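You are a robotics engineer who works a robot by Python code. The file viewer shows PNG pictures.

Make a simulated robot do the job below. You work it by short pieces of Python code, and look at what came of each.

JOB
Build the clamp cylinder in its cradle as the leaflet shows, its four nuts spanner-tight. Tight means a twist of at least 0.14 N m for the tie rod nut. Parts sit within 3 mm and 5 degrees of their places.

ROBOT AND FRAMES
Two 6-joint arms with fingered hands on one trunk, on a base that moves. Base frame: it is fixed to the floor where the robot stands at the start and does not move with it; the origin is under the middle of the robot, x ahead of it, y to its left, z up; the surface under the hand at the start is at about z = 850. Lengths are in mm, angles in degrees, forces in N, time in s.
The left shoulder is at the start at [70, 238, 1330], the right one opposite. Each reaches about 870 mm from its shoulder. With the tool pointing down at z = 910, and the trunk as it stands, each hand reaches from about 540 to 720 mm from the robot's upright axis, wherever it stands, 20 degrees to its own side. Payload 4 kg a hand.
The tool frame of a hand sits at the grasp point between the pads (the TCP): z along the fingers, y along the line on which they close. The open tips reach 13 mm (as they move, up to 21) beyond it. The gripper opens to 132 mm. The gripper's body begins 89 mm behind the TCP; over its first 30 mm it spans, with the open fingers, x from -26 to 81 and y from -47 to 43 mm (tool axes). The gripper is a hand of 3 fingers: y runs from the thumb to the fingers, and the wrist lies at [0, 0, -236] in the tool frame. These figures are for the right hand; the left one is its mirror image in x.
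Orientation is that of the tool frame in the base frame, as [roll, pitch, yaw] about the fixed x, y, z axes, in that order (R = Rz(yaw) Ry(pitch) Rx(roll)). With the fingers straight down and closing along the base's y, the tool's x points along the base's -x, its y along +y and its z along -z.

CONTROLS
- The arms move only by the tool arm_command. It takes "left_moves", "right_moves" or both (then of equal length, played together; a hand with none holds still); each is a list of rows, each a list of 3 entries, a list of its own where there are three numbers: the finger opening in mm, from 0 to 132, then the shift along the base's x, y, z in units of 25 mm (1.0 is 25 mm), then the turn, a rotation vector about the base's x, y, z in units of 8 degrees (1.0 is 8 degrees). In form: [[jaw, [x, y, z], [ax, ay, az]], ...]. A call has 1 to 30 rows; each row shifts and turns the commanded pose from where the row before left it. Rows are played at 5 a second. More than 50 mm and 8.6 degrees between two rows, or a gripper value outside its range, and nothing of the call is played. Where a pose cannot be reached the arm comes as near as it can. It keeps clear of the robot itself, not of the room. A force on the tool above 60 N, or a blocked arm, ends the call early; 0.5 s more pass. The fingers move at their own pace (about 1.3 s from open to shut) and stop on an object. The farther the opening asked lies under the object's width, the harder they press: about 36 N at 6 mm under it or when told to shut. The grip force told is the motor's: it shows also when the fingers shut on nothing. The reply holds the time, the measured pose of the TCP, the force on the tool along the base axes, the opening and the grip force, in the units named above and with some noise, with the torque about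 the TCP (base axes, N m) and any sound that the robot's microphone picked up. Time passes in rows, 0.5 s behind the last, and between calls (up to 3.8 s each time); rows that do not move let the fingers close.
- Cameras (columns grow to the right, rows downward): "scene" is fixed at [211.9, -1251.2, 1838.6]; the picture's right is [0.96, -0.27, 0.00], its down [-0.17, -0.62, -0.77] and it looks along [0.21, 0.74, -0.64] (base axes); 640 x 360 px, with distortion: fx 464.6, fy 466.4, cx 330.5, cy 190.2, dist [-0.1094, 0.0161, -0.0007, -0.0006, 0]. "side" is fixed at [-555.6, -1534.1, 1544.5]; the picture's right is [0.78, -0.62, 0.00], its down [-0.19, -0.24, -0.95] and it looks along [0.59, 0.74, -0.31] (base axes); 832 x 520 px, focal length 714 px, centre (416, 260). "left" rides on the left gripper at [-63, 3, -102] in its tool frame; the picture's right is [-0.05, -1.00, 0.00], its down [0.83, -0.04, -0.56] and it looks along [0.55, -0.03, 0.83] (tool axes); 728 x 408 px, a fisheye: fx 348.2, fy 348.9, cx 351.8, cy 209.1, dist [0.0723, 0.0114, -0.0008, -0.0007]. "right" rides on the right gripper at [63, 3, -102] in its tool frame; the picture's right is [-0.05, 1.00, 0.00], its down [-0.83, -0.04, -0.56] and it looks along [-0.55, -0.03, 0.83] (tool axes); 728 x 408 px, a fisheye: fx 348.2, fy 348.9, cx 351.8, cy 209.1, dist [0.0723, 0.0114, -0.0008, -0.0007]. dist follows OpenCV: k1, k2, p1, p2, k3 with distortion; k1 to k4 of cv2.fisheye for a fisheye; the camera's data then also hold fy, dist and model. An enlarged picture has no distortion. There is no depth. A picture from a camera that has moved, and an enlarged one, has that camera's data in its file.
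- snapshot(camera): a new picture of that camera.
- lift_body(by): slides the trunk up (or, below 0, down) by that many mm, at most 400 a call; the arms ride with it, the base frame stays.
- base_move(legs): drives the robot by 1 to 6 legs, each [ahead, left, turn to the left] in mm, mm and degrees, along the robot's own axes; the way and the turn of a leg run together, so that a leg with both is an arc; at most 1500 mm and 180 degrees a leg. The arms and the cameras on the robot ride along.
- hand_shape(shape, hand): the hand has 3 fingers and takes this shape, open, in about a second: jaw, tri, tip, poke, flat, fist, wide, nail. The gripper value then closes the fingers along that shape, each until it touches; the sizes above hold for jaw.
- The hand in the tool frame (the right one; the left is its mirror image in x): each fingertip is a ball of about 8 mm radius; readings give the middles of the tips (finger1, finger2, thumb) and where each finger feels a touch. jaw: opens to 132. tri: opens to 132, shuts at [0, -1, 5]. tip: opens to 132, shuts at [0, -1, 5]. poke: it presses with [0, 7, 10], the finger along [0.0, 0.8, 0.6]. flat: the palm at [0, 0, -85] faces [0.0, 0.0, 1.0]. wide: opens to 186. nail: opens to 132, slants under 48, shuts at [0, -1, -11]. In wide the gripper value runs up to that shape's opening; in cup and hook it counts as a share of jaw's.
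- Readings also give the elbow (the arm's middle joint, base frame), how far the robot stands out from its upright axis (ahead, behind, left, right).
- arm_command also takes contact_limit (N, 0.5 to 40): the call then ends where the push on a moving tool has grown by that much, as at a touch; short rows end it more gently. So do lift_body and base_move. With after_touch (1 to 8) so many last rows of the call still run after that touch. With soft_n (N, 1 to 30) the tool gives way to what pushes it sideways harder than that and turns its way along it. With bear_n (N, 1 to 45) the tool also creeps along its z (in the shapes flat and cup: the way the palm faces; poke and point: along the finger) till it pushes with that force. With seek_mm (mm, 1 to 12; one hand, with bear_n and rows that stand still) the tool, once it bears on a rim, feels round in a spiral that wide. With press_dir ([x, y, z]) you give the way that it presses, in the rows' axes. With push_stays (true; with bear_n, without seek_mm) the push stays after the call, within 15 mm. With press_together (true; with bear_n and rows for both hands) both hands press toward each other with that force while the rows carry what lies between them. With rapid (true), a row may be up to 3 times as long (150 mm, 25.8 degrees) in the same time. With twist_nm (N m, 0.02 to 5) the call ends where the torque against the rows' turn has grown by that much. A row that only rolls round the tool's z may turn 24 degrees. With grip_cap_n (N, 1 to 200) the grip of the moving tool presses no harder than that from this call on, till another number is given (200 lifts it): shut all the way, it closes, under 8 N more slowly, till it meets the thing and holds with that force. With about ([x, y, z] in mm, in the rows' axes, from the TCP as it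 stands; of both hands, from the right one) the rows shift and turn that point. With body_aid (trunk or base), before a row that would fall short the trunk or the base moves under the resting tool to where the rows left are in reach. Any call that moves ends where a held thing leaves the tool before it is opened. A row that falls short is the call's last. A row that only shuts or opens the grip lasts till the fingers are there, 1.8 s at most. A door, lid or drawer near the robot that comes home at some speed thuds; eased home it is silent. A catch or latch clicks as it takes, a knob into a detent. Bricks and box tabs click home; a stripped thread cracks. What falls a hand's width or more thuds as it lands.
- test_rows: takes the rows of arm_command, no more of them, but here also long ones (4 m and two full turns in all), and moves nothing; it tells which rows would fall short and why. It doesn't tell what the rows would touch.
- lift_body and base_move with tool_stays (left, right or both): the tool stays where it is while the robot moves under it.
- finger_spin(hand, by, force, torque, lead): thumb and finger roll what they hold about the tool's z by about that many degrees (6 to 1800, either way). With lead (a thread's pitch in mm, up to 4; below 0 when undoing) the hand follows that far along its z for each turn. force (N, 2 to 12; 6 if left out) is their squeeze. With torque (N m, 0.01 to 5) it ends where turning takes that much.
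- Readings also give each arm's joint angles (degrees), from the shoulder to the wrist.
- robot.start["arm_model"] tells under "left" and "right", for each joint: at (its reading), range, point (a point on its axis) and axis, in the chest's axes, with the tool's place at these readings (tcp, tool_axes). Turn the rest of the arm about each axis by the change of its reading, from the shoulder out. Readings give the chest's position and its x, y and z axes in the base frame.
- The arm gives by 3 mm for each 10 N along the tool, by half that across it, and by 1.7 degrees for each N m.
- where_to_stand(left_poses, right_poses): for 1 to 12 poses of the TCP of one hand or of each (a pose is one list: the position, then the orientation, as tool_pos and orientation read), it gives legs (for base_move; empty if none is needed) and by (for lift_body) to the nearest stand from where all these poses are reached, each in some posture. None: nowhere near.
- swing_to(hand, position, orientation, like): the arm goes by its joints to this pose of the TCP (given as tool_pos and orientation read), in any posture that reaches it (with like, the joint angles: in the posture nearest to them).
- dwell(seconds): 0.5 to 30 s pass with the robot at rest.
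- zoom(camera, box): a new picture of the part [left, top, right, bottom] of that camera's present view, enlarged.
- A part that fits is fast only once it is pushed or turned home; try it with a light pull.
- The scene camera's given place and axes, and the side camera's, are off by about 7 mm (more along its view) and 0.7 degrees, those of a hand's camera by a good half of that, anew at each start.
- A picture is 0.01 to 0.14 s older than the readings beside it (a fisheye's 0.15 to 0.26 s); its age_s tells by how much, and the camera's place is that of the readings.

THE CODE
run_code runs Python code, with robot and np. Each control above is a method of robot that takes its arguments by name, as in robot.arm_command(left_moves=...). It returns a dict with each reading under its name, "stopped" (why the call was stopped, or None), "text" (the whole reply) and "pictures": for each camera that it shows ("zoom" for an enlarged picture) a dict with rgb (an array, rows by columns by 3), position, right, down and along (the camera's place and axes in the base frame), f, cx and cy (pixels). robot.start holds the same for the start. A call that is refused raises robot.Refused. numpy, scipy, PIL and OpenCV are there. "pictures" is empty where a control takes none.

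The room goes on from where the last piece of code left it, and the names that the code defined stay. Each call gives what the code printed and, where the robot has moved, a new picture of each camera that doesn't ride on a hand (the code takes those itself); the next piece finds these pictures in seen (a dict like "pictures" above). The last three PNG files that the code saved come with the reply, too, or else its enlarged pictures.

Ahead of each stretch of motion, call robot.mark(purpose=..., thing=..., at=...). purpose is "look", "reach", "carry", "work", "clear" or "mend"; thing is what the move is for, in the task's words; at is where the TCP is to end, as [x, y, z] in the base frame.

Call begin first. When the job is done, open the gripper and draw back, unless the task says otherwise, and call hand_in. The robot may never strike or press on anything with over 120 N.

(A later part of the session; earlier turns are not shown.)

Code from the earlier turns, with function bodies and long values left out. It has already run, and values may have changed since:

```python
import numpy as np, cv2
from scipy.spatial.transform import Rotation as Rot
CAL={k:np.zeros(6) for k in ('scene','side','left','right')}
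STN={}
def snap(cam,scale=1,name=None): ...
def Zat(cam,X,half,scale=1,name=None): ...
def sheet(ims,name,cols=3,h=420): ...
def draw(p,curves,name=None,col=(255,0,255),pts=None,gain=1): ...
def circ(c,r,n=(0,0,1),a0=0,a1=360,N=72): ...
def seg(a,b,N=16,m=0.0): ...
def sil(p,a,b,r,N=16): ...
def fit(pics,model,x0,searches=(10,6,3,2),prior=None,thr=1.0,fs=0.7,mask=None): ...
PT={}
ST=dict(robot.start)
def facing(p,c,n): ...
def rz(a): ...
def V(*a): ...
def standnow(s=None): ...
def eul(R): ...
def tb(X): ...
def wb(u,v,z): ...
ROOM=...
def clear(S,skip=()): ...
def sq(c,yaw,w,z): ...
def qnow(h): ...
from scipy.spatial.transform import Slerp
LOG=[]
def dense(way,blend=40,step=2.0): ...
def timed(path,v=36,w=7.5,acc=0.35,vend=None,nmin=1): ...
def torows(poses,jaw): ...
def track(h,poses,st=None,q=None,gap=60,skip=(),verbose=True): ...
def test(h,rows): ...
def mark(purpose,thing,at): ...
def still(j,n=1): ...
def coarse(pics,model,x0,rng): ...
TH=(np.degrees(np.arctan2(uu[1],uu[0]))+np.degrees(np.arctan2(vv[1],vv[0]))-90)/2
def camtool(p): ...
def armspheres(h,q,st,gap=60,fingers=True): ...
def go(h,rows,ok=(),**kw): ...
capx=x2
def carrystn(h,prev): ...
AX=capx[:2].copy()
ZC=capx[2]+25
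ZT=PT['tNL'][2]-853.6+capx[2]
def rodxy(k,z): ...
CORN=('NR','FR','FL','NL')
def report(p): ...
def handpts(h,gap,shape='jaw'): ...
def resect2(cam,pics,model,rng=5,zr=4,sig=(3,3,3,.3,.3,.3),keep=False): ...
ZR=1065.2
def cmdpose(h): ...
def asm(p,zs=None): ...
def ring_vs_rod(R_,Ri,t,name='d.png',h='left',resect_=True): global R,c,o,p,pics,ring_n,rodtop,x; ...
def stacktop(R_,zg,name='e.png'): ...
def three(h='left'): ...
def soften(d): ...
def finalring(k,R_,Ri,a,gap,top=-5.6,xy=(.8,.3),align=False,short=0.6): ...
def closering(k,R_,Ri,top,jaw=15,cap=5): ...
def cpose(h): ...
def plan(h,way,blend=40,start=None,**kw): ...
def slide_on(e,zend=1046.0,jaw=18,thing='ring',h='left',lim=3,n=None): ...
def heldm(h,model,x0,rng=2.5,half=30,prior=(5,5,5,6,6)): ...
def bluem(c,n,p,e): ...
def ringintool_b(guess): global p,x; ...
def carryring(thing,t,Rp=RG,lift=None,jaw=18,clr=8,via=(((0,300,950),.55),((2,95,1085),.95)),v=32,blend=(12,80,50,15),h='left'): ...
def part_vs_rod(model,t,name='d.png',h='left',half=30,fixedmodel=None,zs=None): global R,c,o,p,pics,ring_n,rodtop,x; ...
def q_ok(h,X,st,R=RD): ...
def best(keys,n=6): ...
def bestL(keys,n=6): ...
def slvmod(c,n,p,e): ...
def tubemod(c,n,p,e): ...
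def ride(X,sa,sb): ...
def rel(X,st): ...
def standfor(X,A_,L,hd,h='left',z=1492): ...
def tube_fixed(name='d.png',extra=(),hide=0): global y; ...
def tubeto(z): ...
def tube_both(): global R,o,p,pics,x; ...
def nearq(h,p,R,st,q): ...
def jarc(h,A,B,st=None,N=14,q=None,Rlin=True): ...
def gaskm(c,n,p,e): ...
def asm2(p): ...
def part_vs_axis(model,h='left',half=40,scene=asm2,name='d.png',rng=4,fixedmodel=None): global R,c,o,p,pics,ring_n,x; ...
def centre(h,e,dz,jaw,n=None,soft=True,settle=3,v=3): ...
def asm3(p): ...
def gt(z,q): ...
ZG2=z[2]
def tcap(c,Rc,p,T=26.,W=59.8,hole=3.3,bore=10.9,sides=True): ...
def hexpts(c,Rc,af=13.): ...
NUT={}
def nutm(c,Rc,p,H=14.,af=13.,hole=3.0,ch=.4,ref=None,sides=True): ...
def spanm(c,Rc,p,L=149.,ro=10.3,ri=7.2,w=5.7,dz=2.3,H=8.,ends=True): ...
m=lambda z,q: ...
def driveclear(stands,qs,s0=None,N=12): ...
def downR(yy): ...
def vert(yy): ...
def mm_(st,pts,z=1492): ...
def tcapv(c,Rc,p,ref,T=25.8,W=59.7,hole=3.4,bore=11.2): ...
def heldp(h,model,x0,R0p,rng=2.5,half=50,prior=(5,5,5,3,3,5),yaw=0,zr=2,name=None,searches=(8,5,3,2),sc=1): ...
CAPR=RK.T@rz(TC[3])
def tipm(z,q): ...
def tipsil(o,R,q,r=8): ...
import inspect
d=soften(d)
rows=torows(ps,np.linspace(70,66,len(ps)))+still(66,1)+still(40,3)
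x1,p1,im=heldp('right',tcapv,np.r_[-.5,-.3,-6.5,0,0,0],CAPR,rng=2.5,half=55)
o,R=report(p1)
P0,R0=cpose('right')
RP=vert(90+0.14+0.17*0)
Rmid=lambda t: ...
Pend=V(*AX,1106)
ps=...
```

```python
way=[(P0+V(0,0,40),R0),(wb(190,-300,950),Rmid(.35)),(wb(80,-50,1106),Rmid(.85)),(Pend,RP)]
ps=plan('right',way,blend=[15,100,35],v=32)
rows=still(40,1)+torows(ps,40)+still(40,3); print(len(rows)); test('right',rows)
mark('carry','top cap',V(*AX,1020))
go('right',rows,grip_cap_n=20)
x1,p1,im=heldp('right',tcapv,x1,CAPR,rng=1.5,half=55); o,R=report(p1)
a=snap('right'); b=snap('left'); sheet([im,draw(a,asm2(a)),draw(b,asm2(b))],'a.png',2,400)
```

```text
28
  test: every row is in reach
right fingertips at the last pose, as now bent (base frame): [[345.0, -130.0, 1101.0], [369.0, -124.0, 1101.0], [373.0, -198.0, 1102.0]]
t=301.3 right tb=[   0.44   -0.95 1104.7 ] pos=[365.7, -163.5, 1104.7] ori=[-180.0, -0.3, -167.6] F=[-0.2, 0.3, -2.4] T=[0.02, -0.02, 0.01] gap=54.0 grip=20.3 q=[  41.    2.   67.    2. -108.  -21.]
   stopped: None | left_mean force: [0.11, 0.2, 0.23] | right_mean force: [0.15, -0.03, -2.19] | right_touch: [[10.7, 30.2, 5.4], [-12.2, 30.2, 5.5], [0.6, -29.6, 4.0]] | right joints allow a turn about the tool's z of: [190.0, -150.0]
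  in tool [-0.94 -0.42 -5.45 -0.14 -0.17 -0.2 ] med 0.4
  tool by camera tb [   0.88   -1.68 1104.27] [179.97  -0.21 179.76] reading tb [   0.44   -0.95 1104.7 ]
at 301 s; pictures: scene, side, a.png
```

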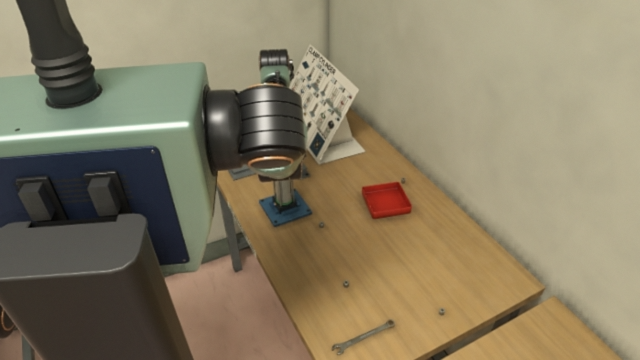

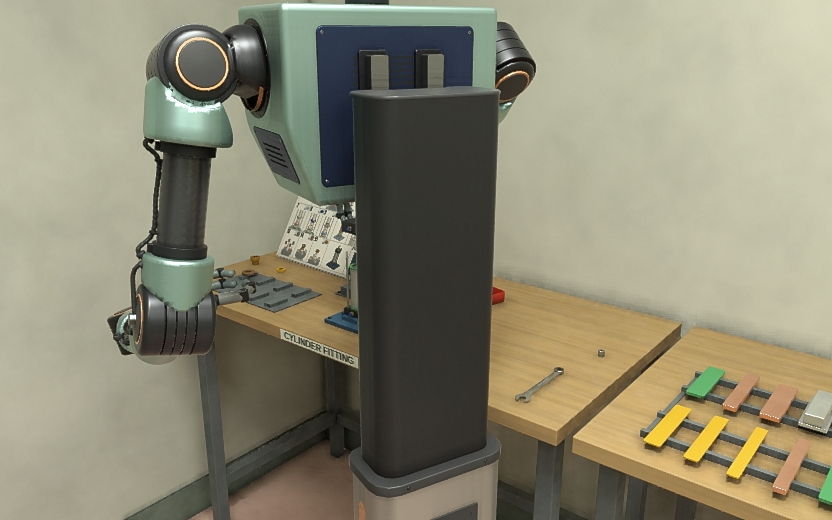

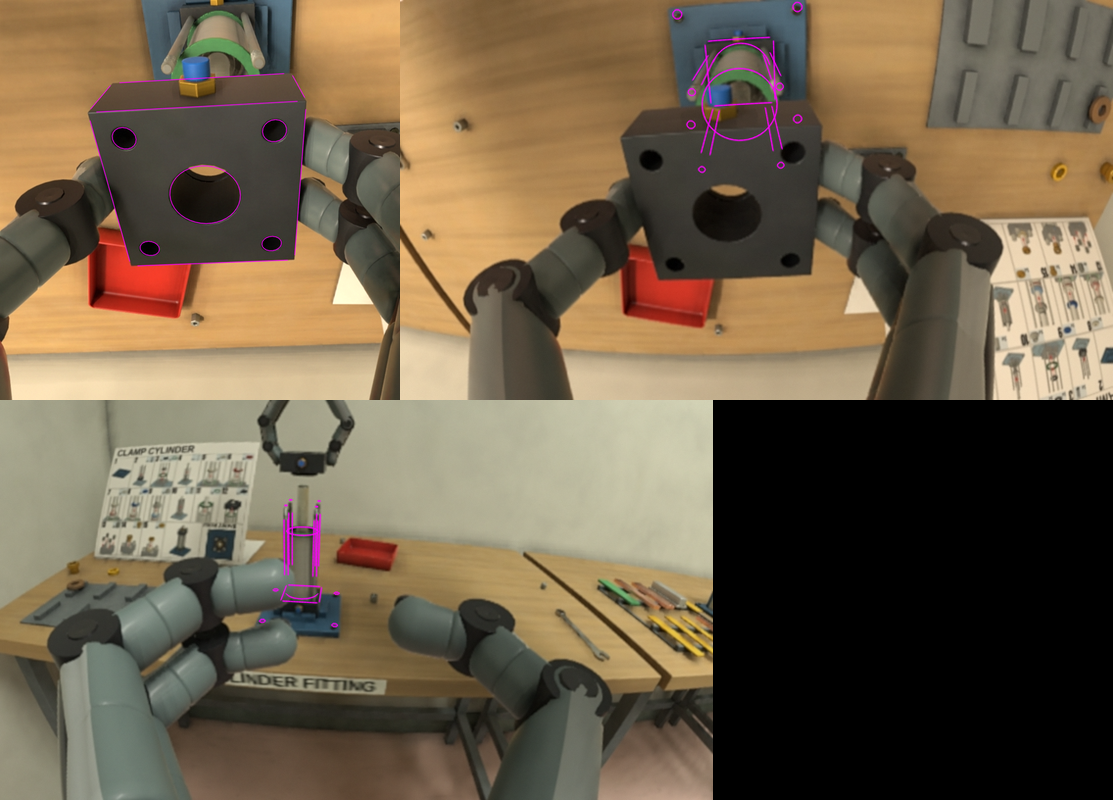

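```python
def asm4(p,zlo=ZC+50):
    cv=[]
    for k in ('NR','NL'): cv+=sil(p,rodxy(k,zlo),rodxy(k,ZT-20),2.73,16)+[circ(rodxy(k,ZT),1.75,N=14)]
    T=sq(AX,capx[5],59.8,ZC); a=facing(p,V(*AX,ZC),V(0,0,1))
    return cv+[seg(T[i],T[(i+1)%4],14,.05) for i in (3,)]+[circ(PT[k],4.2,N=16) for k in('cNL','cNR')]+[circ(V(*AX,ZC+3.6),26.5,a0=a-50,a1=a+50,N=20)]
T=sq(AX,capx[5],59.8,ZC); print([tb(t).round(0) for t in T])
pics=[Zat('right',wb(-30,0,ZT-50),70),Zat('right',wb(-21,0,ZT-8),36)]
resect2('right',pics,asm4,rng=4,zr=4)
x1,p1,im=heldp('right',tcapv,x1,CAPR,rng=1.5,half=55); o,R=report(p1)
c=o+R@x1[:3]; Rc=R@Rot.from_rotvec(x1[3:],degrees=True).as_matrix()@CAPR
print('cap top',rz(-TH)@(c-V(*AX,0)),eul(rz(-capx[5])@Rc))
sheet([draw(q,asm4(q)) for q in pics],'a.png',2,520)
```

```text
[array([-30., -29., 891.]), array([ 30., -29., 891.]), array([ 30.,  31., 891.]), array([-30.,  30., 891.])]
  station [ 1.06 -0.89 -3.54  0.05 -0.34  0.36] med 0.48
  in tool [-0.89 -0.43 -5.44 -0.17 -0.17 -0.21] med 0.42
  tool by camera tb [  -1.88   -1.16 1106.67] [-179.95   -0.26  179.28] reading tb [   0.44   -0.95 1104.7 ]
cap top [  -0.98   -2.16 1112.11] [0.11497460812244717, 0.09573839543467286, -0.6448640660431555]
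at 301 s; pictures: a.png
```

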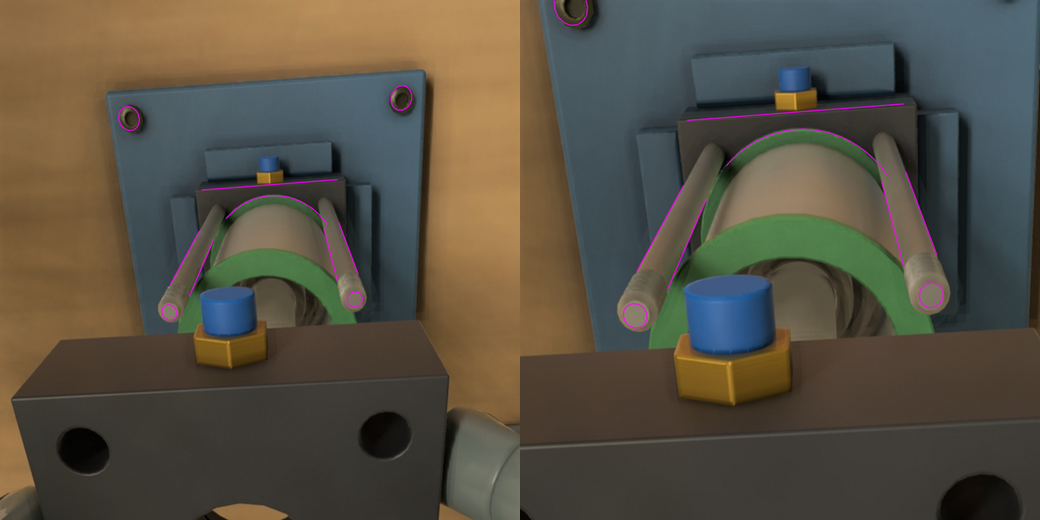

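```python
def asmL(p):
    cv=[]
    for k in CORN: cv+=sil(p,rodxy(k,ZC+62),rodxy(k,ZT-20),2.73,16)
    for k in CORN: cv+=[seg(rodxy(k,ZT)+rz(TH)@V(0,-1.5,0),rodxy(k,ZT)+rz(TH)@V(0,1.5,0),5)]
    return cv+[circ(PT[k],4.2,N=16) for k in('cNL','cNR','cFR')]
picsL=[Zat('left',V(*AX,ZT+10),80),Zat('left',V(*AX,ZC+30),100)]
resect2('left',picsL,asmL,rng=7,zr=0,sig=(5,5,3,.2,.2,.3))
def capside(c,Rc,p,T=25.7,W=59.7):
    K=[c+Rc@V(a*W/2,b*W/2,0) for a,b in((-1,-1),(-1,1))]; n=Rc[:,2]
    return [seg(K[0],K[1],14,.1),seg(K[0]-n*T,K[1]-n*T,14,.1),seg(K[0],K[0]-n*T,8,.05)[-4:],seg(K[1],K[1]-n*T,8,.05)[-4:]]
sheet([draw(q,asmL(q)+tcapv(c,Rc,q,(c,Rc))) for q in picsL[:1]]+[picsL[0]['rgb']],'a.png',2,600)
```

```text
station [ 1.31 -0.38 -2.33  0.34  0.   -0.29] med 0.49
at 301 s; pictures: a.png
```

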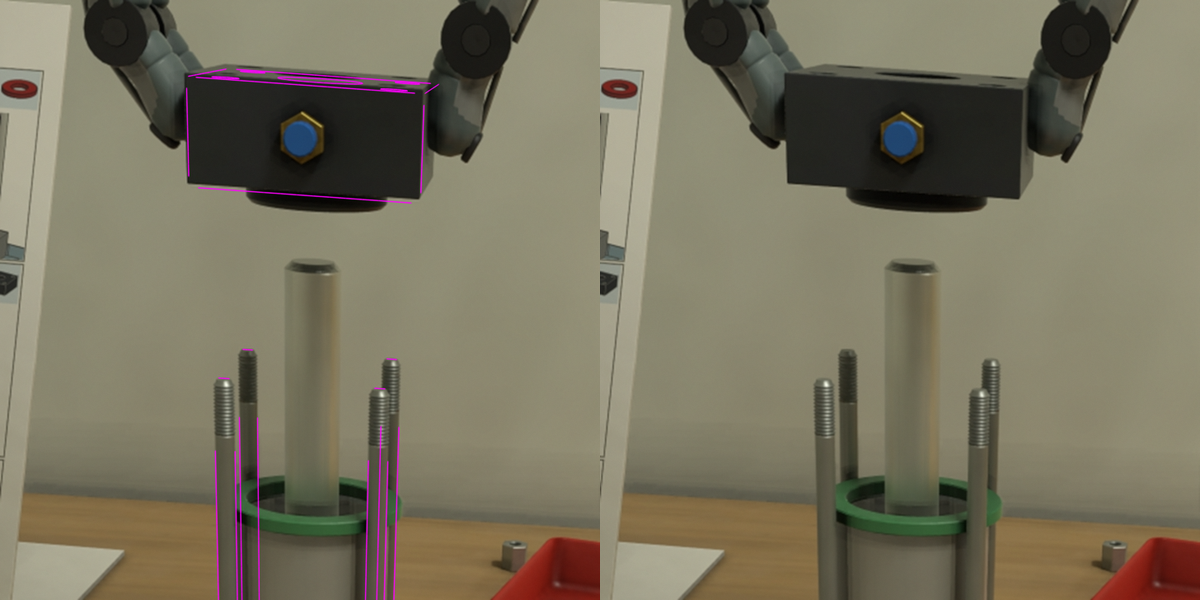

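```python
P0,R0=cpose('right'); print(rz(-TH)@(P0-V(*AX,0)), rz(-TH)@(P0-o))
e=c-V(*AX,0); dR=rz(capx[5])@Rc.T
print(Rot.from_matrix(dR).as_rotvec(degrees=True))
dR=rz(0.64); R1=dR@R0; d=-V(e[0],e[1],0)*0.8
ps=timed(dense([(P0,R0),(P0+d+V(0,0,-10),R1),(P0+d+V(0,0,-47.5),R1)],6),v=5,w=2,acc=.5)
go('right',torows(ps,40)+still(40,3),contact_limit=3)
def capnow(zlo=ZC+30,name='a.png'):
    global x1,p1,o,R,c,Rc,pics,picsL
    pprev=p1; snap('right'); carrystn('right',pprev)
    pics=[Zat('right',wb(-30,0,ZC+60),70),Zat('right',wb(-25,0,ZC+70),40)]
    m=lambda p:[cv for k in ('NR','NL') for cv in sil(p,rodxy(k,ZC+10),rodxy(k,ZC+90),2.73,16)]+asm4(p)[6:]
    resect2('right',pics,m,rng=2.4,zr=2,keep=True)
    x1,p1,im=heldp('right',tcapv,x1,CAPR,rng=1,half=55); o,R=report(p1)
    c=o+R@x1[:3]; Rc=R@Rot.from_rotvec(x1[3:],degrees=True).as_matrix()@CAPR
    print('cap top',rz(-TH)@(c-V(*AX,0)),np.round(eul(rz(-capx[5])@Rc),2))
    picsL=[Zat('left',V(*AX,ZT),60),Zat('left',V(*AX,ZC+30),100)]
    S=Zat('scene',V(*AX,ZT),60)
    sheet([draw(pics[0],m(pics[0])),draw(picsL[0],tcapv(c,Rc,picsL[0],(c,Rc))),picsL[0]['rgb'],S['rgb']],name,2,450)
capnow()
```

```text
[  -0.34   -0.03 1105.63] [ 1.55  1.7  -1.04]
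[-0.09 -0.12  0.64]
t=304.4 right tb=[   0.3     0.72 1058.6 ] pos=[365.2, -161.9, 1058.6] ori=[-179.9, -0.3, -166.7] F=[0.2, 0.0, -2.6] T=[0.0, 0.02, -0.01] gap=54.0 grip=19.6 q=[  40.    2.   61.    2. -101.  -22.]
   stopped: None | left_mean force: [-0.07, 0.23, 0.42] | right_mean force: [0.17, -0.05, -1.97] | right_touch: [[11.1, 30.2, 5.1], [-12.1, 30.0, 4.9], [-0.1, -30.2, 4.5]] | right joints allow a turn about the tool's z of: [190.0, -150.0]
  station [ 0.67  2.23 -5.28  0.5   0.11 -0.16] med 0.67
  in tool [-0.99 -0.38 -5.43 -0.03 -0.18 -0.15] med 0.34
  tool by camera tb [  -0.56    0.51 1064.06] [-179.95   -0.81 -179.09] reading tb [   0.3     0.72 1058.6 ]
cap top [   0.5    -0.42 1069.48] [-0.01  0.63  0.92]
at 304 s; pictures: scene, side, a.png
```

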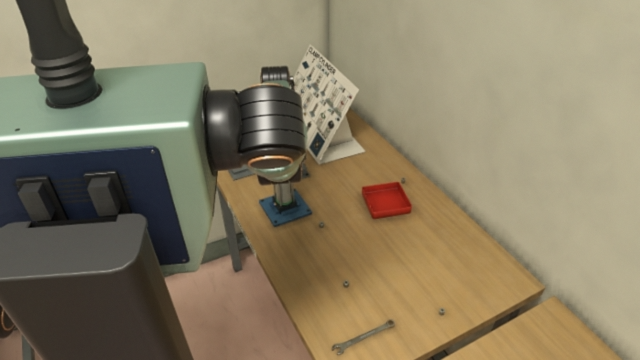

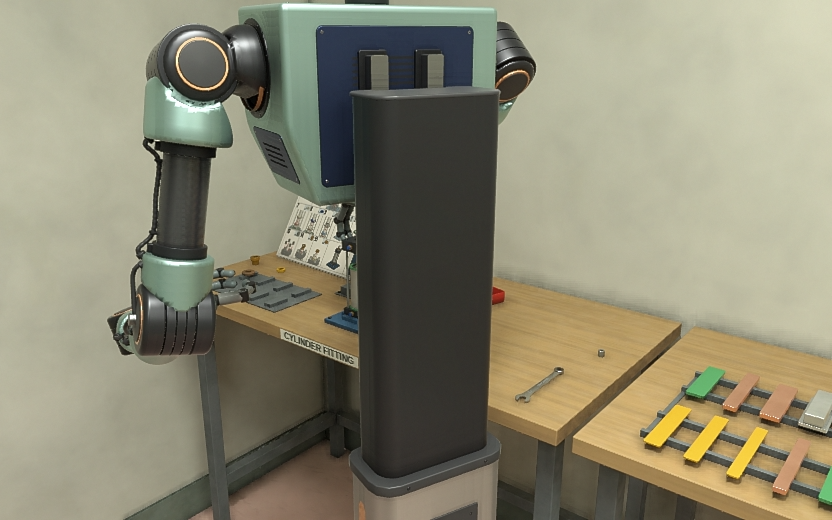

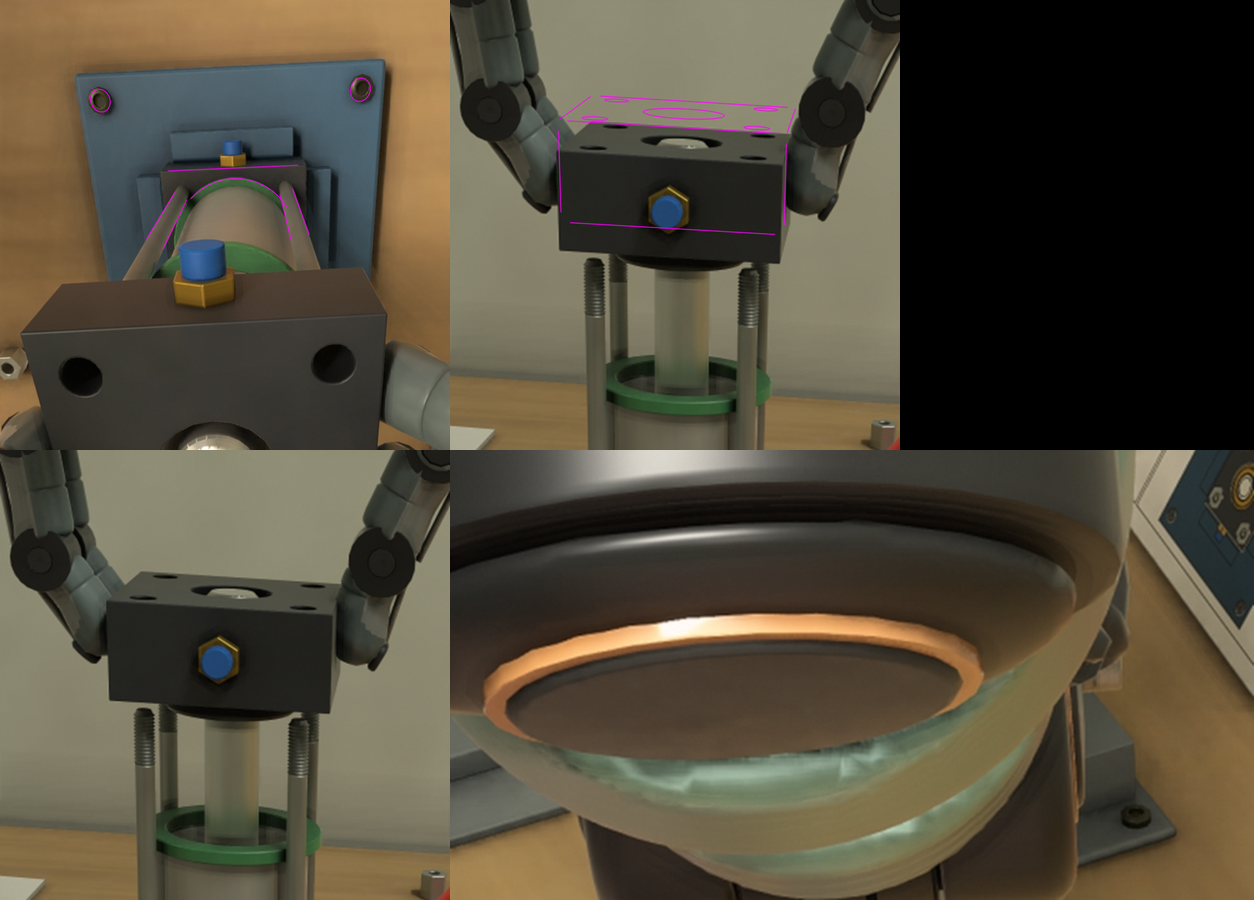

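```python
def asmL2(p):
    cv=[]
    for k in CORN: cv+=sil(p,rodxy(k,ZC+62),rodxy(k,ZT-20),2.73,16) if k[0]=='N' else sil(p,rodxy(k,ZG2+8),rodxy(k,ZT-20),2.73,8)
    for k in ('NL','NR'): cv+=[seg(rodxy(k,ZT)+rz(TH)@V(0,-1.5,0),rodxy(k,ZT)+rz(TH)@V(0,1.5,0),5)]
    return cv+[circ(PT[k],4.2,N=16) for k in('cNL','cNR','cFR')]
resect2('left',picsL,asmL2,rng=7,zr=0,sig=(5,5,3,.2,.2,.3))
def capL(y,q):
    Rc_=rz(capx[5])@Rot.from_rotvec(y[3:6],degrees=True).as_matrix(); c_=V(*AX,0)+rz(TH)@y[:3]
    return tcapv(c_,Rc_,q,(V(*AX,y[2]),rz(capx[5])))
y=coarse([picsL[0]],capL,V(0,0,1066,0,0,0),{1:(2,.5),2:(4,.5)}); y,inf=fit([picsL[0]],capL,y,searches=(5,3,2),prior=[.5,3,3,2,2,2]); print(y,inf['med'])
q=Zat('right',c,22)
sheet([draw(picsL[0],asmL2(picsL[0])+capL(y,picsL[0])),q['rgb']],'a.png',2,600)
```

```text
station [ 1.33  2.32 -3.36  0.6   0.01 -0.16] med 0.35
[  -2.13   -0.39 1066.46   -0.03   -0.44    0.75] 0.2721091598997618
at 304 s; pictures: a.png
```

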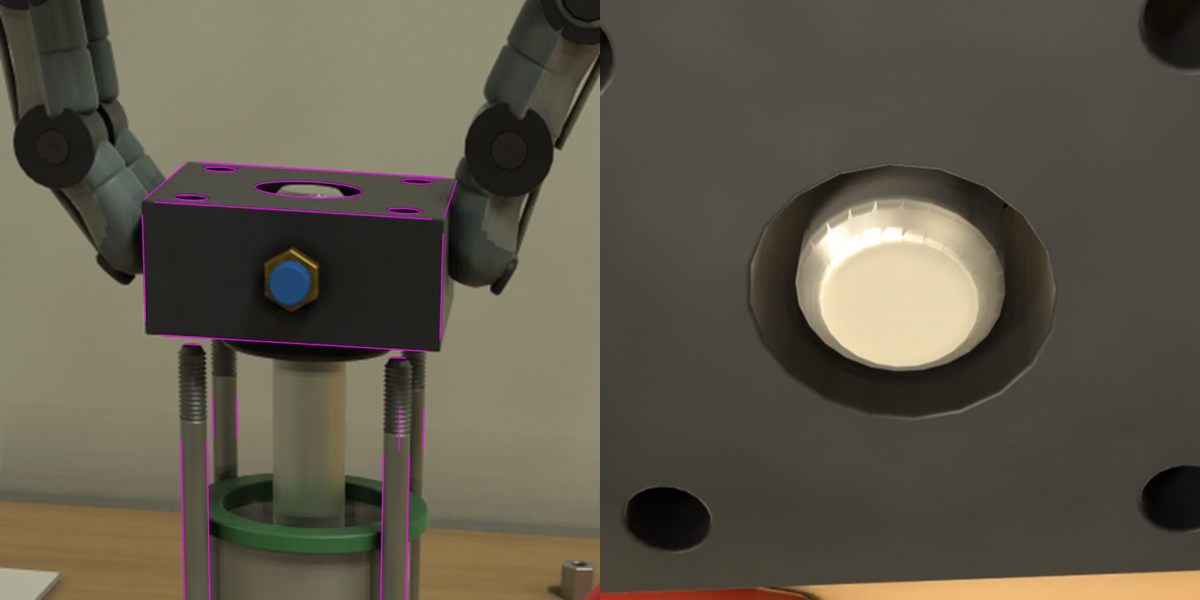

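```python
P0,R0=cpose('right'); R1=rz(-0.6)@R0; d=rz(TH)@V(0.3,0.3,0)
ps=timed(dense([(P0,R0),(P0+d+V(0,0,-2.5),R1),(P0+d+V(0,0,-10),R1)],1),v=1.6,w=.5,acc=.5)
ps+=timed(dense([(P0+d+V(0,0,-10),R1),(P0+d+V(0,0,-31),R1)],1),v=4,w=.5,acc=.6)
print(len(ps))
go('right',torows(ps,40)+still(40,3),contact_limit=4)
picsL=[Zat('left',V(*AX,ZT-15),60),Zat('left',V(*AX,ZC+30),100)]
x1,p1,im=heldp('right',tcapv,x1,CAPR,rng=1,half=55)
sheet([picsL[0]['rgb'],im],'a.png',2,550)
```

```text
17
t=308.4 right tb=[   1.8     2.84 1028.9 ] pos=[366.2, -159.5, 1028.9] ori=[179.6, 0.0, -167.3] F=[0.0, -1.1, -2.5] T=[-0.01, 0.0, 0.0] gap=54.0 grip=20.1 q=[ 40.   2.  56.   1. -95. -22.]
   stopped: None | left_mean force: [-0.44, 0.04, -0.05] | right_mean force: [-0.05, -0.97, -2.21] | right_touch: [[12.2, 30.7, 5.1], [-12.1, 30.0, 5.3], [0.3, -29.7, 4.3]] | right joints allow a turn about the tool's z of: [190.0, -150.0]
  in tool [-0.9  -0.46 -5.31  0.27 -0.37  0.09] med 0.39
at 308 s; pictures: scene, side, a.png
```

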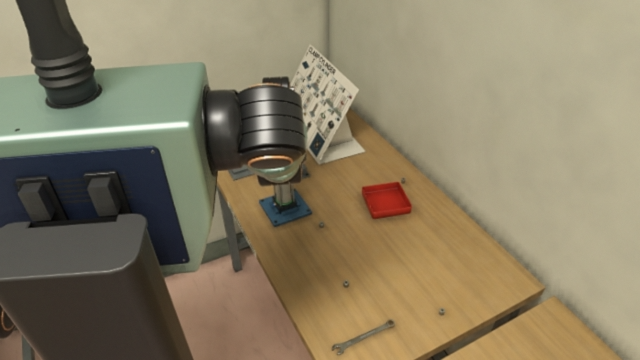

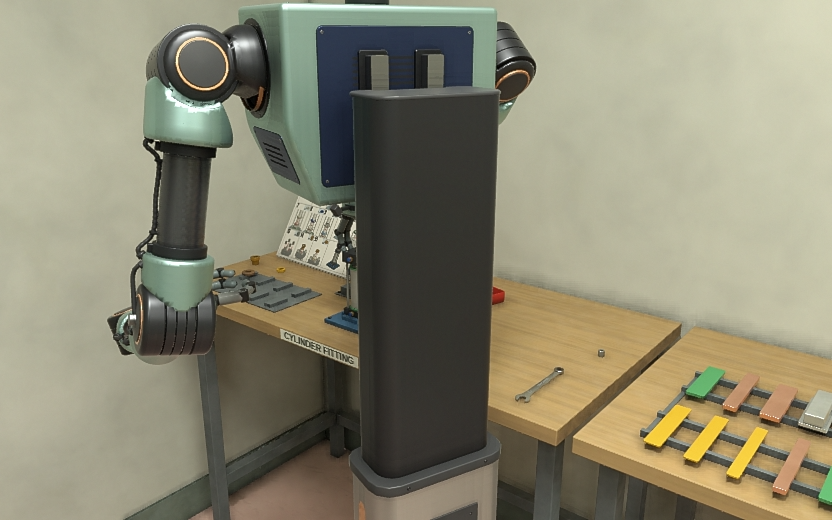

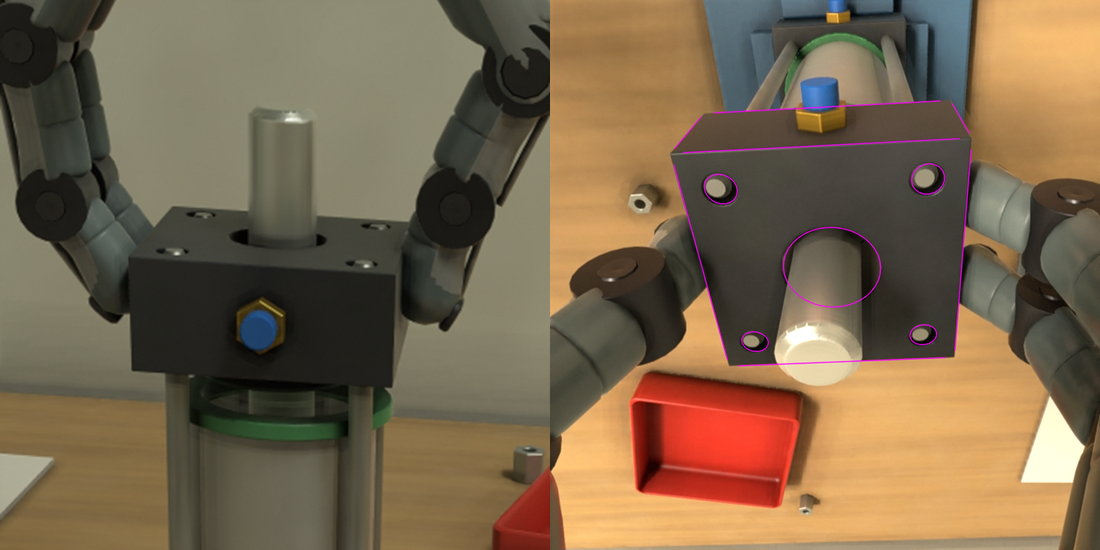

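```python
P0,R0=cpose('right'); d=rz(TH)@V(0,-0.7,0)
ps=timed(dense([(P0,R0),(P0+d+V(0,0,-3),R0),(P0+d+V(0,0,-16),R0)],1),v=1.5,w=.5,acc=.5)
go('right',torows(ps,40)+still(40,2),contact_limit=8)
picsL=[Zat('left',V(*AX,ZT-25),55),Zat('left',V(*AX,ZC+30),100)]
x1,p1,im=heldp('right',tcapv,x1,CAPR,rng=1,half=55)
sheet([picsL[0]['rgb'],im],'a.png',2,550)
```

```text
t=311.7 right tb=[   1.53    2.08 1017.9 ] pos=[366.1, -160.3, 1017.9] ori=[179.6, 0.0, -167.3] F=[-0.1, -0.1, 1.3] T=[-0.09, 0.0, -0.02] gap=54.0 grip=19.4 q=[ 40.   2.  54.   1. -93. -22.]
   stopped: stopped in row 14 (right hand): the force on the tool changed by as much as was asked; the commanded pose now lies on the row's line, as far along as the tool got | right_touch: [[12.0, 30.5, 5.2], [-12.3, 30.3, 4.5], [-0.5, -30.5, 4.4]] | right joints allow a turn about the tool's z of: [190.0, -150.0] | stopped in row 14 (right hand): the force on the tool changed by as much as was asked; the commanded pose now lies on the row's line, as far along as the tool got
Traceback (most recent call last):
  File "code208", line 3, in <module>
    go('right',torows(ps,40)+still(40,2),contact_limit=8)
    ~~^^^^^^^^^^^^^^^^^^^^^^^^^^^^^^^^^^^^^^^^^^^^^^^^^^^
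Halt: stopped in row 14 (right hand): the force on the tool changed by as much as was asked; the commanded pose now lies on the row's line, as far along as the tool got
at 312 s; pictures: scene, side
```

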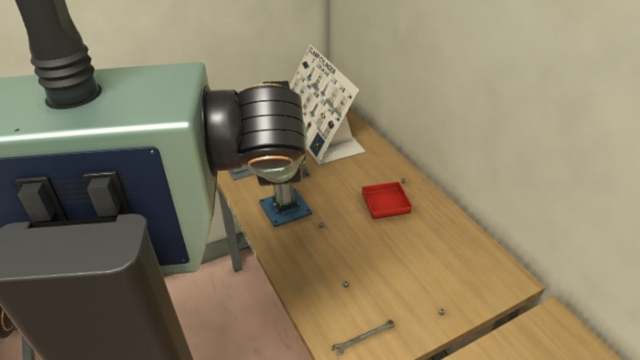

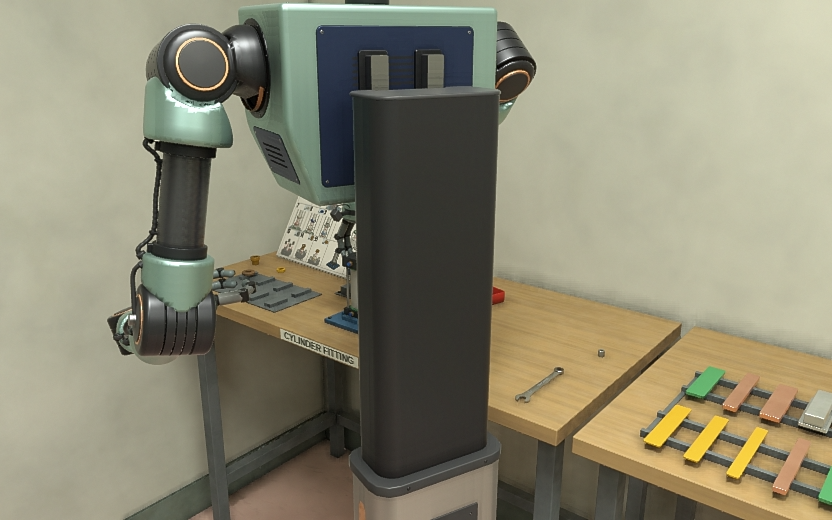

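```python
picsL=[Zat('left',V(*AX,ZT-25),55),Zat('left',V(*AX,ZC+30),100)]
x1,p1,im=heldp('right',tcapv,x1,CAPR,rng=1,half=55); o,R=camtool(p1)
c=o+R@x1[:3]; Rc=R@Rot.from_rotvec(x1[3:],degrees=True).as_matrix()@CAPR
def tipsm(y,q):
    cv=[]
    for a in(-1,1):
        for b in(-1,1): cv.append(circ(c+Rc@V(a*21.5+y[0],b*21.5+y[1],y[2]),1.75,Rc[:,2],N=14))
    return cv
y=coarse([p1],tipsm,V(0,0,11.6),{0:(1,.5),1:(1,.5),2:(3,.5)}); y,inf=fit([p1],tipsm,y,searches=(4,3,2),prior=[1,1,5]); print('rod tips over the cap',y,inf['med'])
sheet([picsL[0]['rgb'],draw(p1,tipsm(y,p1),gain=1.4)],'a.png',2,550)
```

```text
in tool [-0.94 -0.61 -5.42 -0.15 -0.03 -0.06] med 0.43
rod tips over the cap [-0.21 -0.77 12.09] 0.647792860155708
at 312 s; pictures: a.png
```

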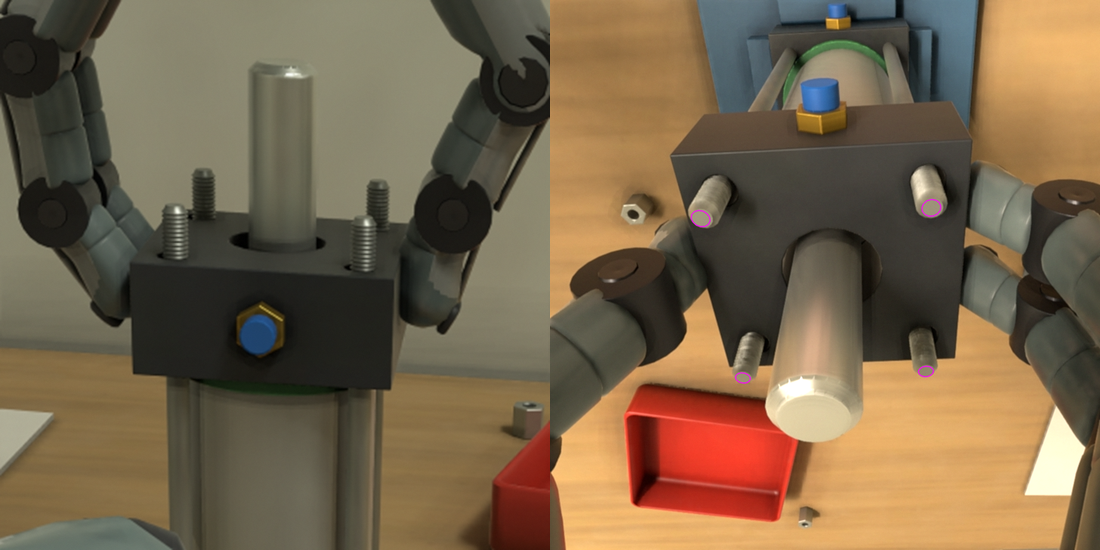

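```python
ZCT=ZT-12.0
print({k:(tb(v[:3]).round(1),round(v[3]-TH,1)) for k,v in NUT.items()})
PHI={'NR':225,'FR':315,'FL':45,'NL':135}
st=standnow(); q=qnow('right')
for k in CORN:
    for s in (1,-1):
        yy=[(PHI[k]+180+s*b+180)%360-180 for b in ((140,80) if s>0 else (80,140))]
        print(k,s,yy,[nearq('right',rodxy(k,1045),vert(y_),st,q).round(0) for y_ in yy])
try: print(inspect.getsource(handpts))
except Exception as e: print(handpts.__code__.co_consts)
print(np.round(handpts('right',6),1) if not isinstance(handpts('right',6),tuple) else handpts('right',6))
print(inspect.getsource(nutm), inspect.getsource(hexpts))
```

```text
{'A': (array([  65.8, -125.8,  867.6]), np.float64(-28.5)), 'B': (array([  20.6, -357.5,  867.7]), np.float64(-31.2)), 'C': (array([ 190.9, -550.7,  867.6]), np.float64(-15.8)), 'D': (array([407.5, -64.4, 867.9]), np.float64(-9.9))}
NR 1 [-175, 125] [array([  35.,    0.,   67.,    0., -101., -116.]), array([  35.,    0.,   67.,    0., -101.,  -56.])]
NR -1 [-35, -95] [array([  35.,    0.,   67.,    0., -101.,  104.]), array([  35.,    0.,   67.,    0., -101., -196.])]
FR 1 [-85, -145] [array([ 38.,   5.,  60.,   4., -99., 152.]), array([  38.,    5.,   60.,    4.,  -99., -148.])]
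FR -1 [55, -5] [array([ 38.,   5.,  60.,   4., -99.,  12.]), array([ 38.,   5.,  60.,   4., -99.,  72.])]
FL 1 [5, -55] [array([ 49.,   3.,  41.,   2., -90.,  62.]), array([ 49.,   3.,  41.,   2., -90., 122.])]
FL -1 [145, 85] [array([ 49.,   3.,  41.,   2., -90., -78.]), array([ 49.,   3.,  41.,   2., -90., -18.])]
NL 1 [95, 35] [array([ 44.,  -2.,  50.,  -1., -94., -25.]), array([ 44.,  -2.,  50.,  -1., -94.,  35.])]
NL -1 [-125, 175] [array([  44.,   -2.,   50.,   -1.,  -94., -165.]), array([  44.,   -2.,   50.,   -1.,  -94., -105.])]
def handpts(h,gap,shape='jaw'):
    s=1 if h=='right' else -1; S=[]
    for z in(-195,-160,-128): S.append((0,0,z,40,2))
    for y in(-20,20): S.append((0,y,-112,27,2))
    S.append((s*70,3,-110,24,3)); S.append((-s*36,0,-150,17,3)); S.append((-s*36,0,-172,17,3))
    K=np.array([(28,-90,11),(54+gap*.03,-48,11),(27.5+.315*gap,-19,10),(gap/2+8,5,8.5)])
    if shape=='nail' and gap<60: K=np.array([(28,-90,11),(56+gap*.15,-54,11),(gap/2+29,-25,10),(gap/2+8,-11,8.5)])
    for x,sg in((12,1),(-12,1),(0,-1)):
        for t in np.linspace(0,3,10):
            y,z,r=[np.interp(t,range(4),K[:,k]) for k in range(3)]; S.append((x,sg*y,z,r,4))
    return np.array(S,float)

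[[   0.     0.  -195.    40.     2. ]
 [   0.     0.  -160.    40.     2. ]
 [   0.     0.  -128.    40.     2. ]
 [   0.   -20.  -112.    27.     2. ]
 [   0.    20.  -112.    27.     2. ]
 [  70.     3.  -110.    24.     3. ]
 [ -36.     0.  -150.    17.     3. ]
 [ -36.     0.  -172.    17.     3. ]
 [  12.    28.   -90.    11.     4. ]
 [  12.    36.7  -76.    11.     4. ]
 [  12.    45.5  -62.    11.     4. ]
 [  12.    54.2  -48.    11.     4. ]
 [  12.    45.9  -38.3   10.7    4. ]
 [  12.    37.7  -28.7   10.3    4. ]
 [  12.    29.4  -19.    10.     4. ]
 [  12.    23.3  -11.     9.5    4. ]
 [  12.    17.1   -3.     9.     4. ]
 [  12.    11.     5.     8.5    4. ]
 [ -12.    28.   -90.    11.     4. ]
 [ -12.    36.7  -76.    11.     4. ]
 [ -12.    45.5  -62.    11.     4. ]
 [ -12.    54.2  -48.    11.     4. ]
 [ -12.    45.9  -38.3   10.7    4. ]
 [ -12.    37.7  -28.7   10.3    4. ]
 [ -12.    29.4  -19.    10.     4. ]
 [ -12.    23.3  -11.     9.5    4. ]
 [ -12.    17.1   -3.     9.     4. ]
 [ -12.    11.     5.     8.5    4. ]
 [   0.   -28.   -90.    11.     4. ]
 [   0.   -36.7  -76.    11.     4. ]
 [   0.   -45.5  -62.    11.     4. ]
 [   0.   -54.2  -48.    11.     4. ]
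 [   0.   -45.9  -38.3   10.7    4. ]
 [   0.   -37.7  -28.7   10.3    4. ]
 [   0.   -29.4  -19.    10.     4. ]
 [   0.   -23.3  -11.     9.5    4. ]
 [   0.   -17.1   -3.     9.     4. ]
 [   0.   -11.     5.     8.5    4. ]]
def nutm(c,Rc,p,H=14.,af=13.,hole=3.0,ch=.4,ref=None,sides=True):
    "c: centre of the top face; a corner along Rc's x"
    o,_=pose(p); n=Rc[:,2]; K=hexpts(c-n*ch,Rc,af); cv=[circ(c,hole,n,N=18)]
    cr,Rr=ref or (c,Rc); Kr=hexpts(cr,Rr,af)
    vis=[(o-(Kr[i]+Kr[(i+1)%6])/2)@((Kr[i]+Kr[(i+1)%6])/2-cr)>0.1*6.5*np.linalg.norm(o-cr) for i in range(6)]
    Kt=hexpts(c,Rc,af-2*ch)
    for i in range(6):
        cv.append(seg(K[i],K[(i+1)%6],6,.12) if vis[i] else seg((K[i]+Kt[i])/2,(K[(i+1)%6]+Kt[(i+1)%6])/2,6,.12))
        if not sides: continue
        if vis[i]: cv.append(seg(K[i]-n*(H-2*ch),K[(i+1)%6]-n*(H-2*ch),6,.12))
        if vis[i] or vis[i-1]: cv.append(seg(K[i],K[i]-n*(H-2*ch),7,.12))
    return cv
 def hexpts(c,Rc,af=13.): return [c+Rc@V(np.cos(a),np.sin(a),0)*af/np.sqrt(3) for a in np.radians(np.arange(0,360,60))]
at 312 s; pictures: none, as the robot has not moved
```

```python
def fingers(gap,N=40):
    K=np.array([(28,-90,11),(54+gap*.03,-48,11),(27.5+.315*gap,-19,10),(gap/2+8,5,8.)]); S=[]
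    for x_,sg in((12,1),(-12,1),(0,-1)):
        for t in np.linspace(0,3,N):
            y_,z_,r_=[np.interp(t,range(4),K[:,k]) for k in range(3)]; S.append((x_,sg*y_-.5,z_,r_))
    return np.array(S)
def sdcyl(P,xy,r,ztop):
    a=np.hypot(P[:,0]-xy[0],P[:,1]-xy[1])-r; b=P[:,2]-ztop
    return np.minimum(np.maximum(a,b),0)+np.hypot(np.maximum(a,0),np.maximum(b,0))
def nutclear(k,yy,ztop,gap,nt=V(0,2.7,1.1),others=14):
    R_=vert(yy); o_=rodxy(k,ztop)-R_@nt; F=fingers(gap); P=o_+F[:,:3]@R_.T
    a=(sdcyl(P,AX,8,ZR)-F[:,3]).min(); b=min((sdcyl(P,rodxy(j,0),7.5,ZCT+others)-F[:,3]).min() for j in CORN if j!=k)
    return round(a,1),round(b,1)
for b in range(66,156,6):
    print(b,[nutclear('NL',135+180+b,zt,g) for zt in (ZCT+25,ZCT+14) for g in (6.7,14)])
```

```text
66 [(np.float64(-0.8), np.float64(15.3)), (np.float64(-0.4), np.float64(12.9)), (np.float64(-0.8), np.float64(8.1)), (np.float64(-0.4), np.float64(6.0))]
72 [(np.float64(0.7), np.float64(14.6)), (np.float64(1.1), np.float64(12.2)), (np.float64(0.7), np.float64(7.6)), (np.float64(1.1), np.float64(5.5))]
78 [(np.float64(1.8), np.float64(14.1)), (np.float64(2.5), np.float64(11.8)), (np.float64(1.8), np.float64(7.5)), (np.float64(2.5), np.float64(5.5))]
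84 [(np.float64(2.9), np.float64(13.9)), (np.float64(4.1), np.float64(11.6)), (np.float64(2.9), np.float64(7.6)), (np.float64(4.1), np.float64(5.9))]
90 [(np.float64(4.1), np.float64(13.8)), (np.float64(5.8), np.float64(11.7)), (np.float64(4.1), np.float64(8.2)), (np.float64(5.8), np.float64(6.6))]
96 [(np.float64(5.4), np.float64(13.8)), (np.float64(7.6), np.float64(12.0)), (np.float64(5.4), np.float64(8.9)), (np.float64(7.6), np.float64(7.7))]
102 [(np.float64(6.9), np.float64(14.0)), (np.float64(9.3), np.float64(12.5)), (np.float64(6.9), np.float64(9.9)), (np.float64(9.3), np.float64(9.1))]
108 [(np.float64(8.3), np.float64(14.3)), (np.float64(11.1), np.float64(13.1)), (np.float64(8.3), np.float64(9.8)), (np.float64(11.1), np.float64(8.3))]
114 [(np.float64(9.8), np.float64(14.3)), (np.float64(12.4), np.float64(12.0)), (np.float64(9.8), np.float64(8.1)), (np.float64(12.4), np.float64(6.3))]
120 [(np.float64(10.2), np.float64(13.4)), (np.float64(10.5), np.float64(11.0)), (np.float64(10.2), np.float64(6.7)), (np.float64(10.5), np.float64(4.8))]
126 [(np.float64(8.1), np.float64(12.8)), (np.float64(8.5), np.float64(10.3)), (np.float64(8.1), np.float64(5.8)), (np.float64(8.5), np.float64(3.6))]
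132 [(np.float64(5.9), np.float64(12.5)), (np.float64(6.2), np.float64(10.0)), (np.float64(5.9), np.float64(5.3)), (np.float64(6.2), np.float64(3.1))]
138 [(np.float64(3.4), np.float64(12.5)), (np.float64(3.7), np.float64(10.0)), (np.float64(3.4), np.float64(5.3)), (np.float64(3.7), np.float64(3.0))]
144 [(np.float64(0.7), np.float64(12.8)), (np.float64(1.1), np.float64(10.3)), (np.float64(0.7), np.float64(5.8)), (np.float64(1.1), np.float64(3.6))]
150 [(np.float64(-2.1), np.float64(13.4)), (np.float64(-1.8), np.float64(11.0)), (np.float64(-2.1), np.float64(6.7)), (np.float64(-1.8), np.float64(4.7))]
at 312 s; pictures: none, as the robot has not moved
```

```python
NT=V(0,2.7,1.1)   # nut's top centre in the tool frame
OFFC=rz(TH)@V(1.0,1.7,-1.5)
def nutyy(k,near): 
    y0=NUT[k][3]-TH+30; return y0+60*round((near-y0)/60)
P0,R0=cpose('right'); yyA=nutyy('A',121); RA=vert(yyA); PA=V(*NUT['A'][:3])-RA@NT+OFFC
way=[(P0+V(0,0,14),R0),(wb(70,-8,1045),R0),(wb(78,-125,1010),vert(112)),(PA+V(0,0,60),RA),(PA+V(0,0,21),RA)]
ps=plan('right',way,blend=[8,45,55,20],v=30); J=np.interp(np.arange(len(ps)),[0,5,len(ps)-2],[72,72,24])
track('right',ps[5:],gap=60,skip=('table',),q=qnow('right'))
for (a,b),j in zip(ps,J): print(tb(a).round(0),round(j),clear(armspheres('right',nearq('right',a,b,st,qnow('right')),st,j),skip=('table',)))
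```

```text
8 rows; q min [ 22.  11.  51.   9. -99. -60.] max [ 38.  17.  73.  15. -77. -34.] end [ 25.  13.  51.  12. -77. -60.] margin 16.5 max step 7.0 clear (21, 'cage/finger')
[   1.    2. 1017.] 72 (15, 'cage/finger')
[   1.    2. 1025.] 72 (15, 'cage/finger')
[  16.    0. 1034.] 72 (12, 'cage/finger')
[  41.   -4. 1039.] 72 (8, 'cage/finger')
[  65.  -19. 1040.] 72 (18, 'cage/finger')
[  73.  -45. 1034.] 72 (27, 'cage/finger')
[  74.  -72. 1026.] 65 (20, 'cage/finger')
[  76.  -99. 1016.] 58 (33, 'cage/finger')
[  76. -119.  997.] 51 (43, 'cage/finger')
[  73. -126.  970.] 45 (48, 'cage/finger')
[  70. -126.  942.] 38 (46, 'cage/finger')
[  68. -126.  915.] 31 (38, 'nuts/finger')
[  68. -126.  897.] 24 (21, 'nuts/finger')
[  68. -126.  888.] 24 (14, 'nuts/finger')
at 312 s; pictures: scene, side
```

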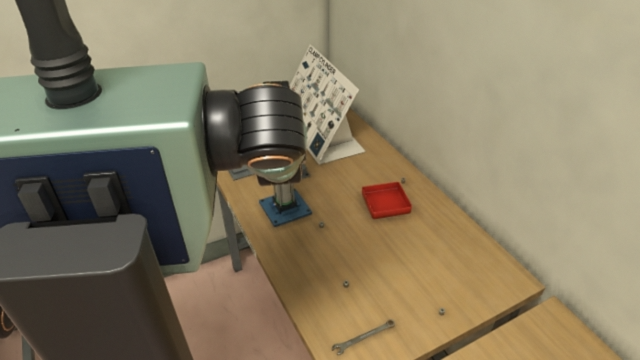

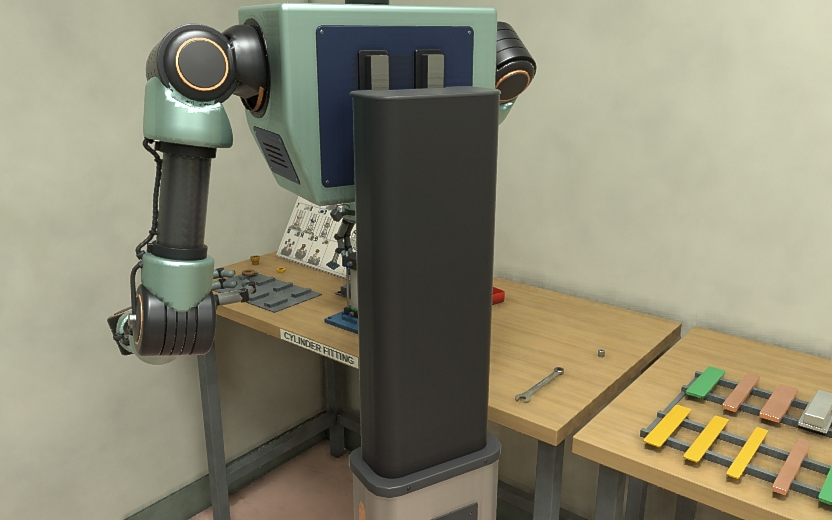

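```python
def sdcage(P):
    L=(np.asarray(P)-V(*AX,0))@rz(capx[5]); d=np.abs(L-V(0,0,(866+1039)/2))-V(30,30,(1039-866)/2)
    return np.linalg.norm(np.maximum(d,0),axis=-1)+np.minimum(d.max(-1),0)
ROOM['cage']=sdcage
way=[(P0+V(0,0,22),R0),(wb(74,-6,1052),R0),(wb(78,-125,1012),vert(112)),(PA+V(0,0,60),RA),(PA+V(0,0,21),RA)]
ps=plan('right',way,blend=[12,40,55,20],v=30); J=np.interp(np.arange(len(ps)),[0,5,len(ps)-2],[72,72,22])
print([clear(armspheres('right',nearq('right',a,b,st,qnow('right')),st,j),skip=('table',))[0] for (a,b),j in zip(ps,J)])
mark('clear','top cap',wb(50,-4,1045))
go('right',still(72,1))
mark('reach','tie rod nut',PA)
go('right',torows(ps,J)+still(22,3))
NUTR=np.diag([-1.,1,-1])
def nutmod(c,Rc,p,ref): return nutm(c,Rc,p,ref=ref)
xn,pn,im=heldp('right',nutmod,np.r_[0,2.7,22,0,0,0],NUTR,rng=4,half=16,prior=(5,5,3,1,1,8),yaw=6,zr=2); o,R=report(pn)
sheet([im,Zat('right',o+R@xn[:3],50)['rgb']],'a.png',2,500)
```

```text
[25, 25, 27, 32, 43, 40, 39, 49, 64, 71, 66, 39, 21, 14]
t=312.8 right tb=[   1.34    2.64 1017.6 ] pos=[365.8, -159.8, 1017.6] ori=[179.7, -0.1, -167.1] F=[0.2, 0.2, 0.7] T=[0.03, -0.02, 0.0] gap=71.4 grip=0.1 q=[ 40.   2.  54.   1. -93. -22.]
   stopped: None | left_mean force: [-0.16, 0.13, 0.03] | right_mean force: [0.17, -0.15, 0.39] | right joints allow a turn about the tool's z of: [190.0, -150.0]
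t=316.2 right tb=[  69.65 -125.8   886.3 ] pos=[460.3, -270.4, 886.3] ori=[179.9, -0.3, -136.1] F=[0.2, 0.2, 0.8] T=[-0.02, 0.01, -0.02] gap=21.2 grip=0.1 q=[ 24.  13.  54.  13. -78. -60.]
   stopped: None | left_mean force: [0.19, -0.34, -0.21] | right_mean force: [-0.01, 0.06, -0.47] | right joints allow a turn about the tool's z of: [230.0, -110.0]
  in tool [-0.62  0.83 20.88 -0.96  0.63  0.54] med 0.7
  tool by camera tb [  70.43 -126.32  886.3 ] [ 179.98   -0.28 -148.55] reading tb [  69.65 -125.8   886.3 ]
at 316 s; pictures: scene, side, a.png
```

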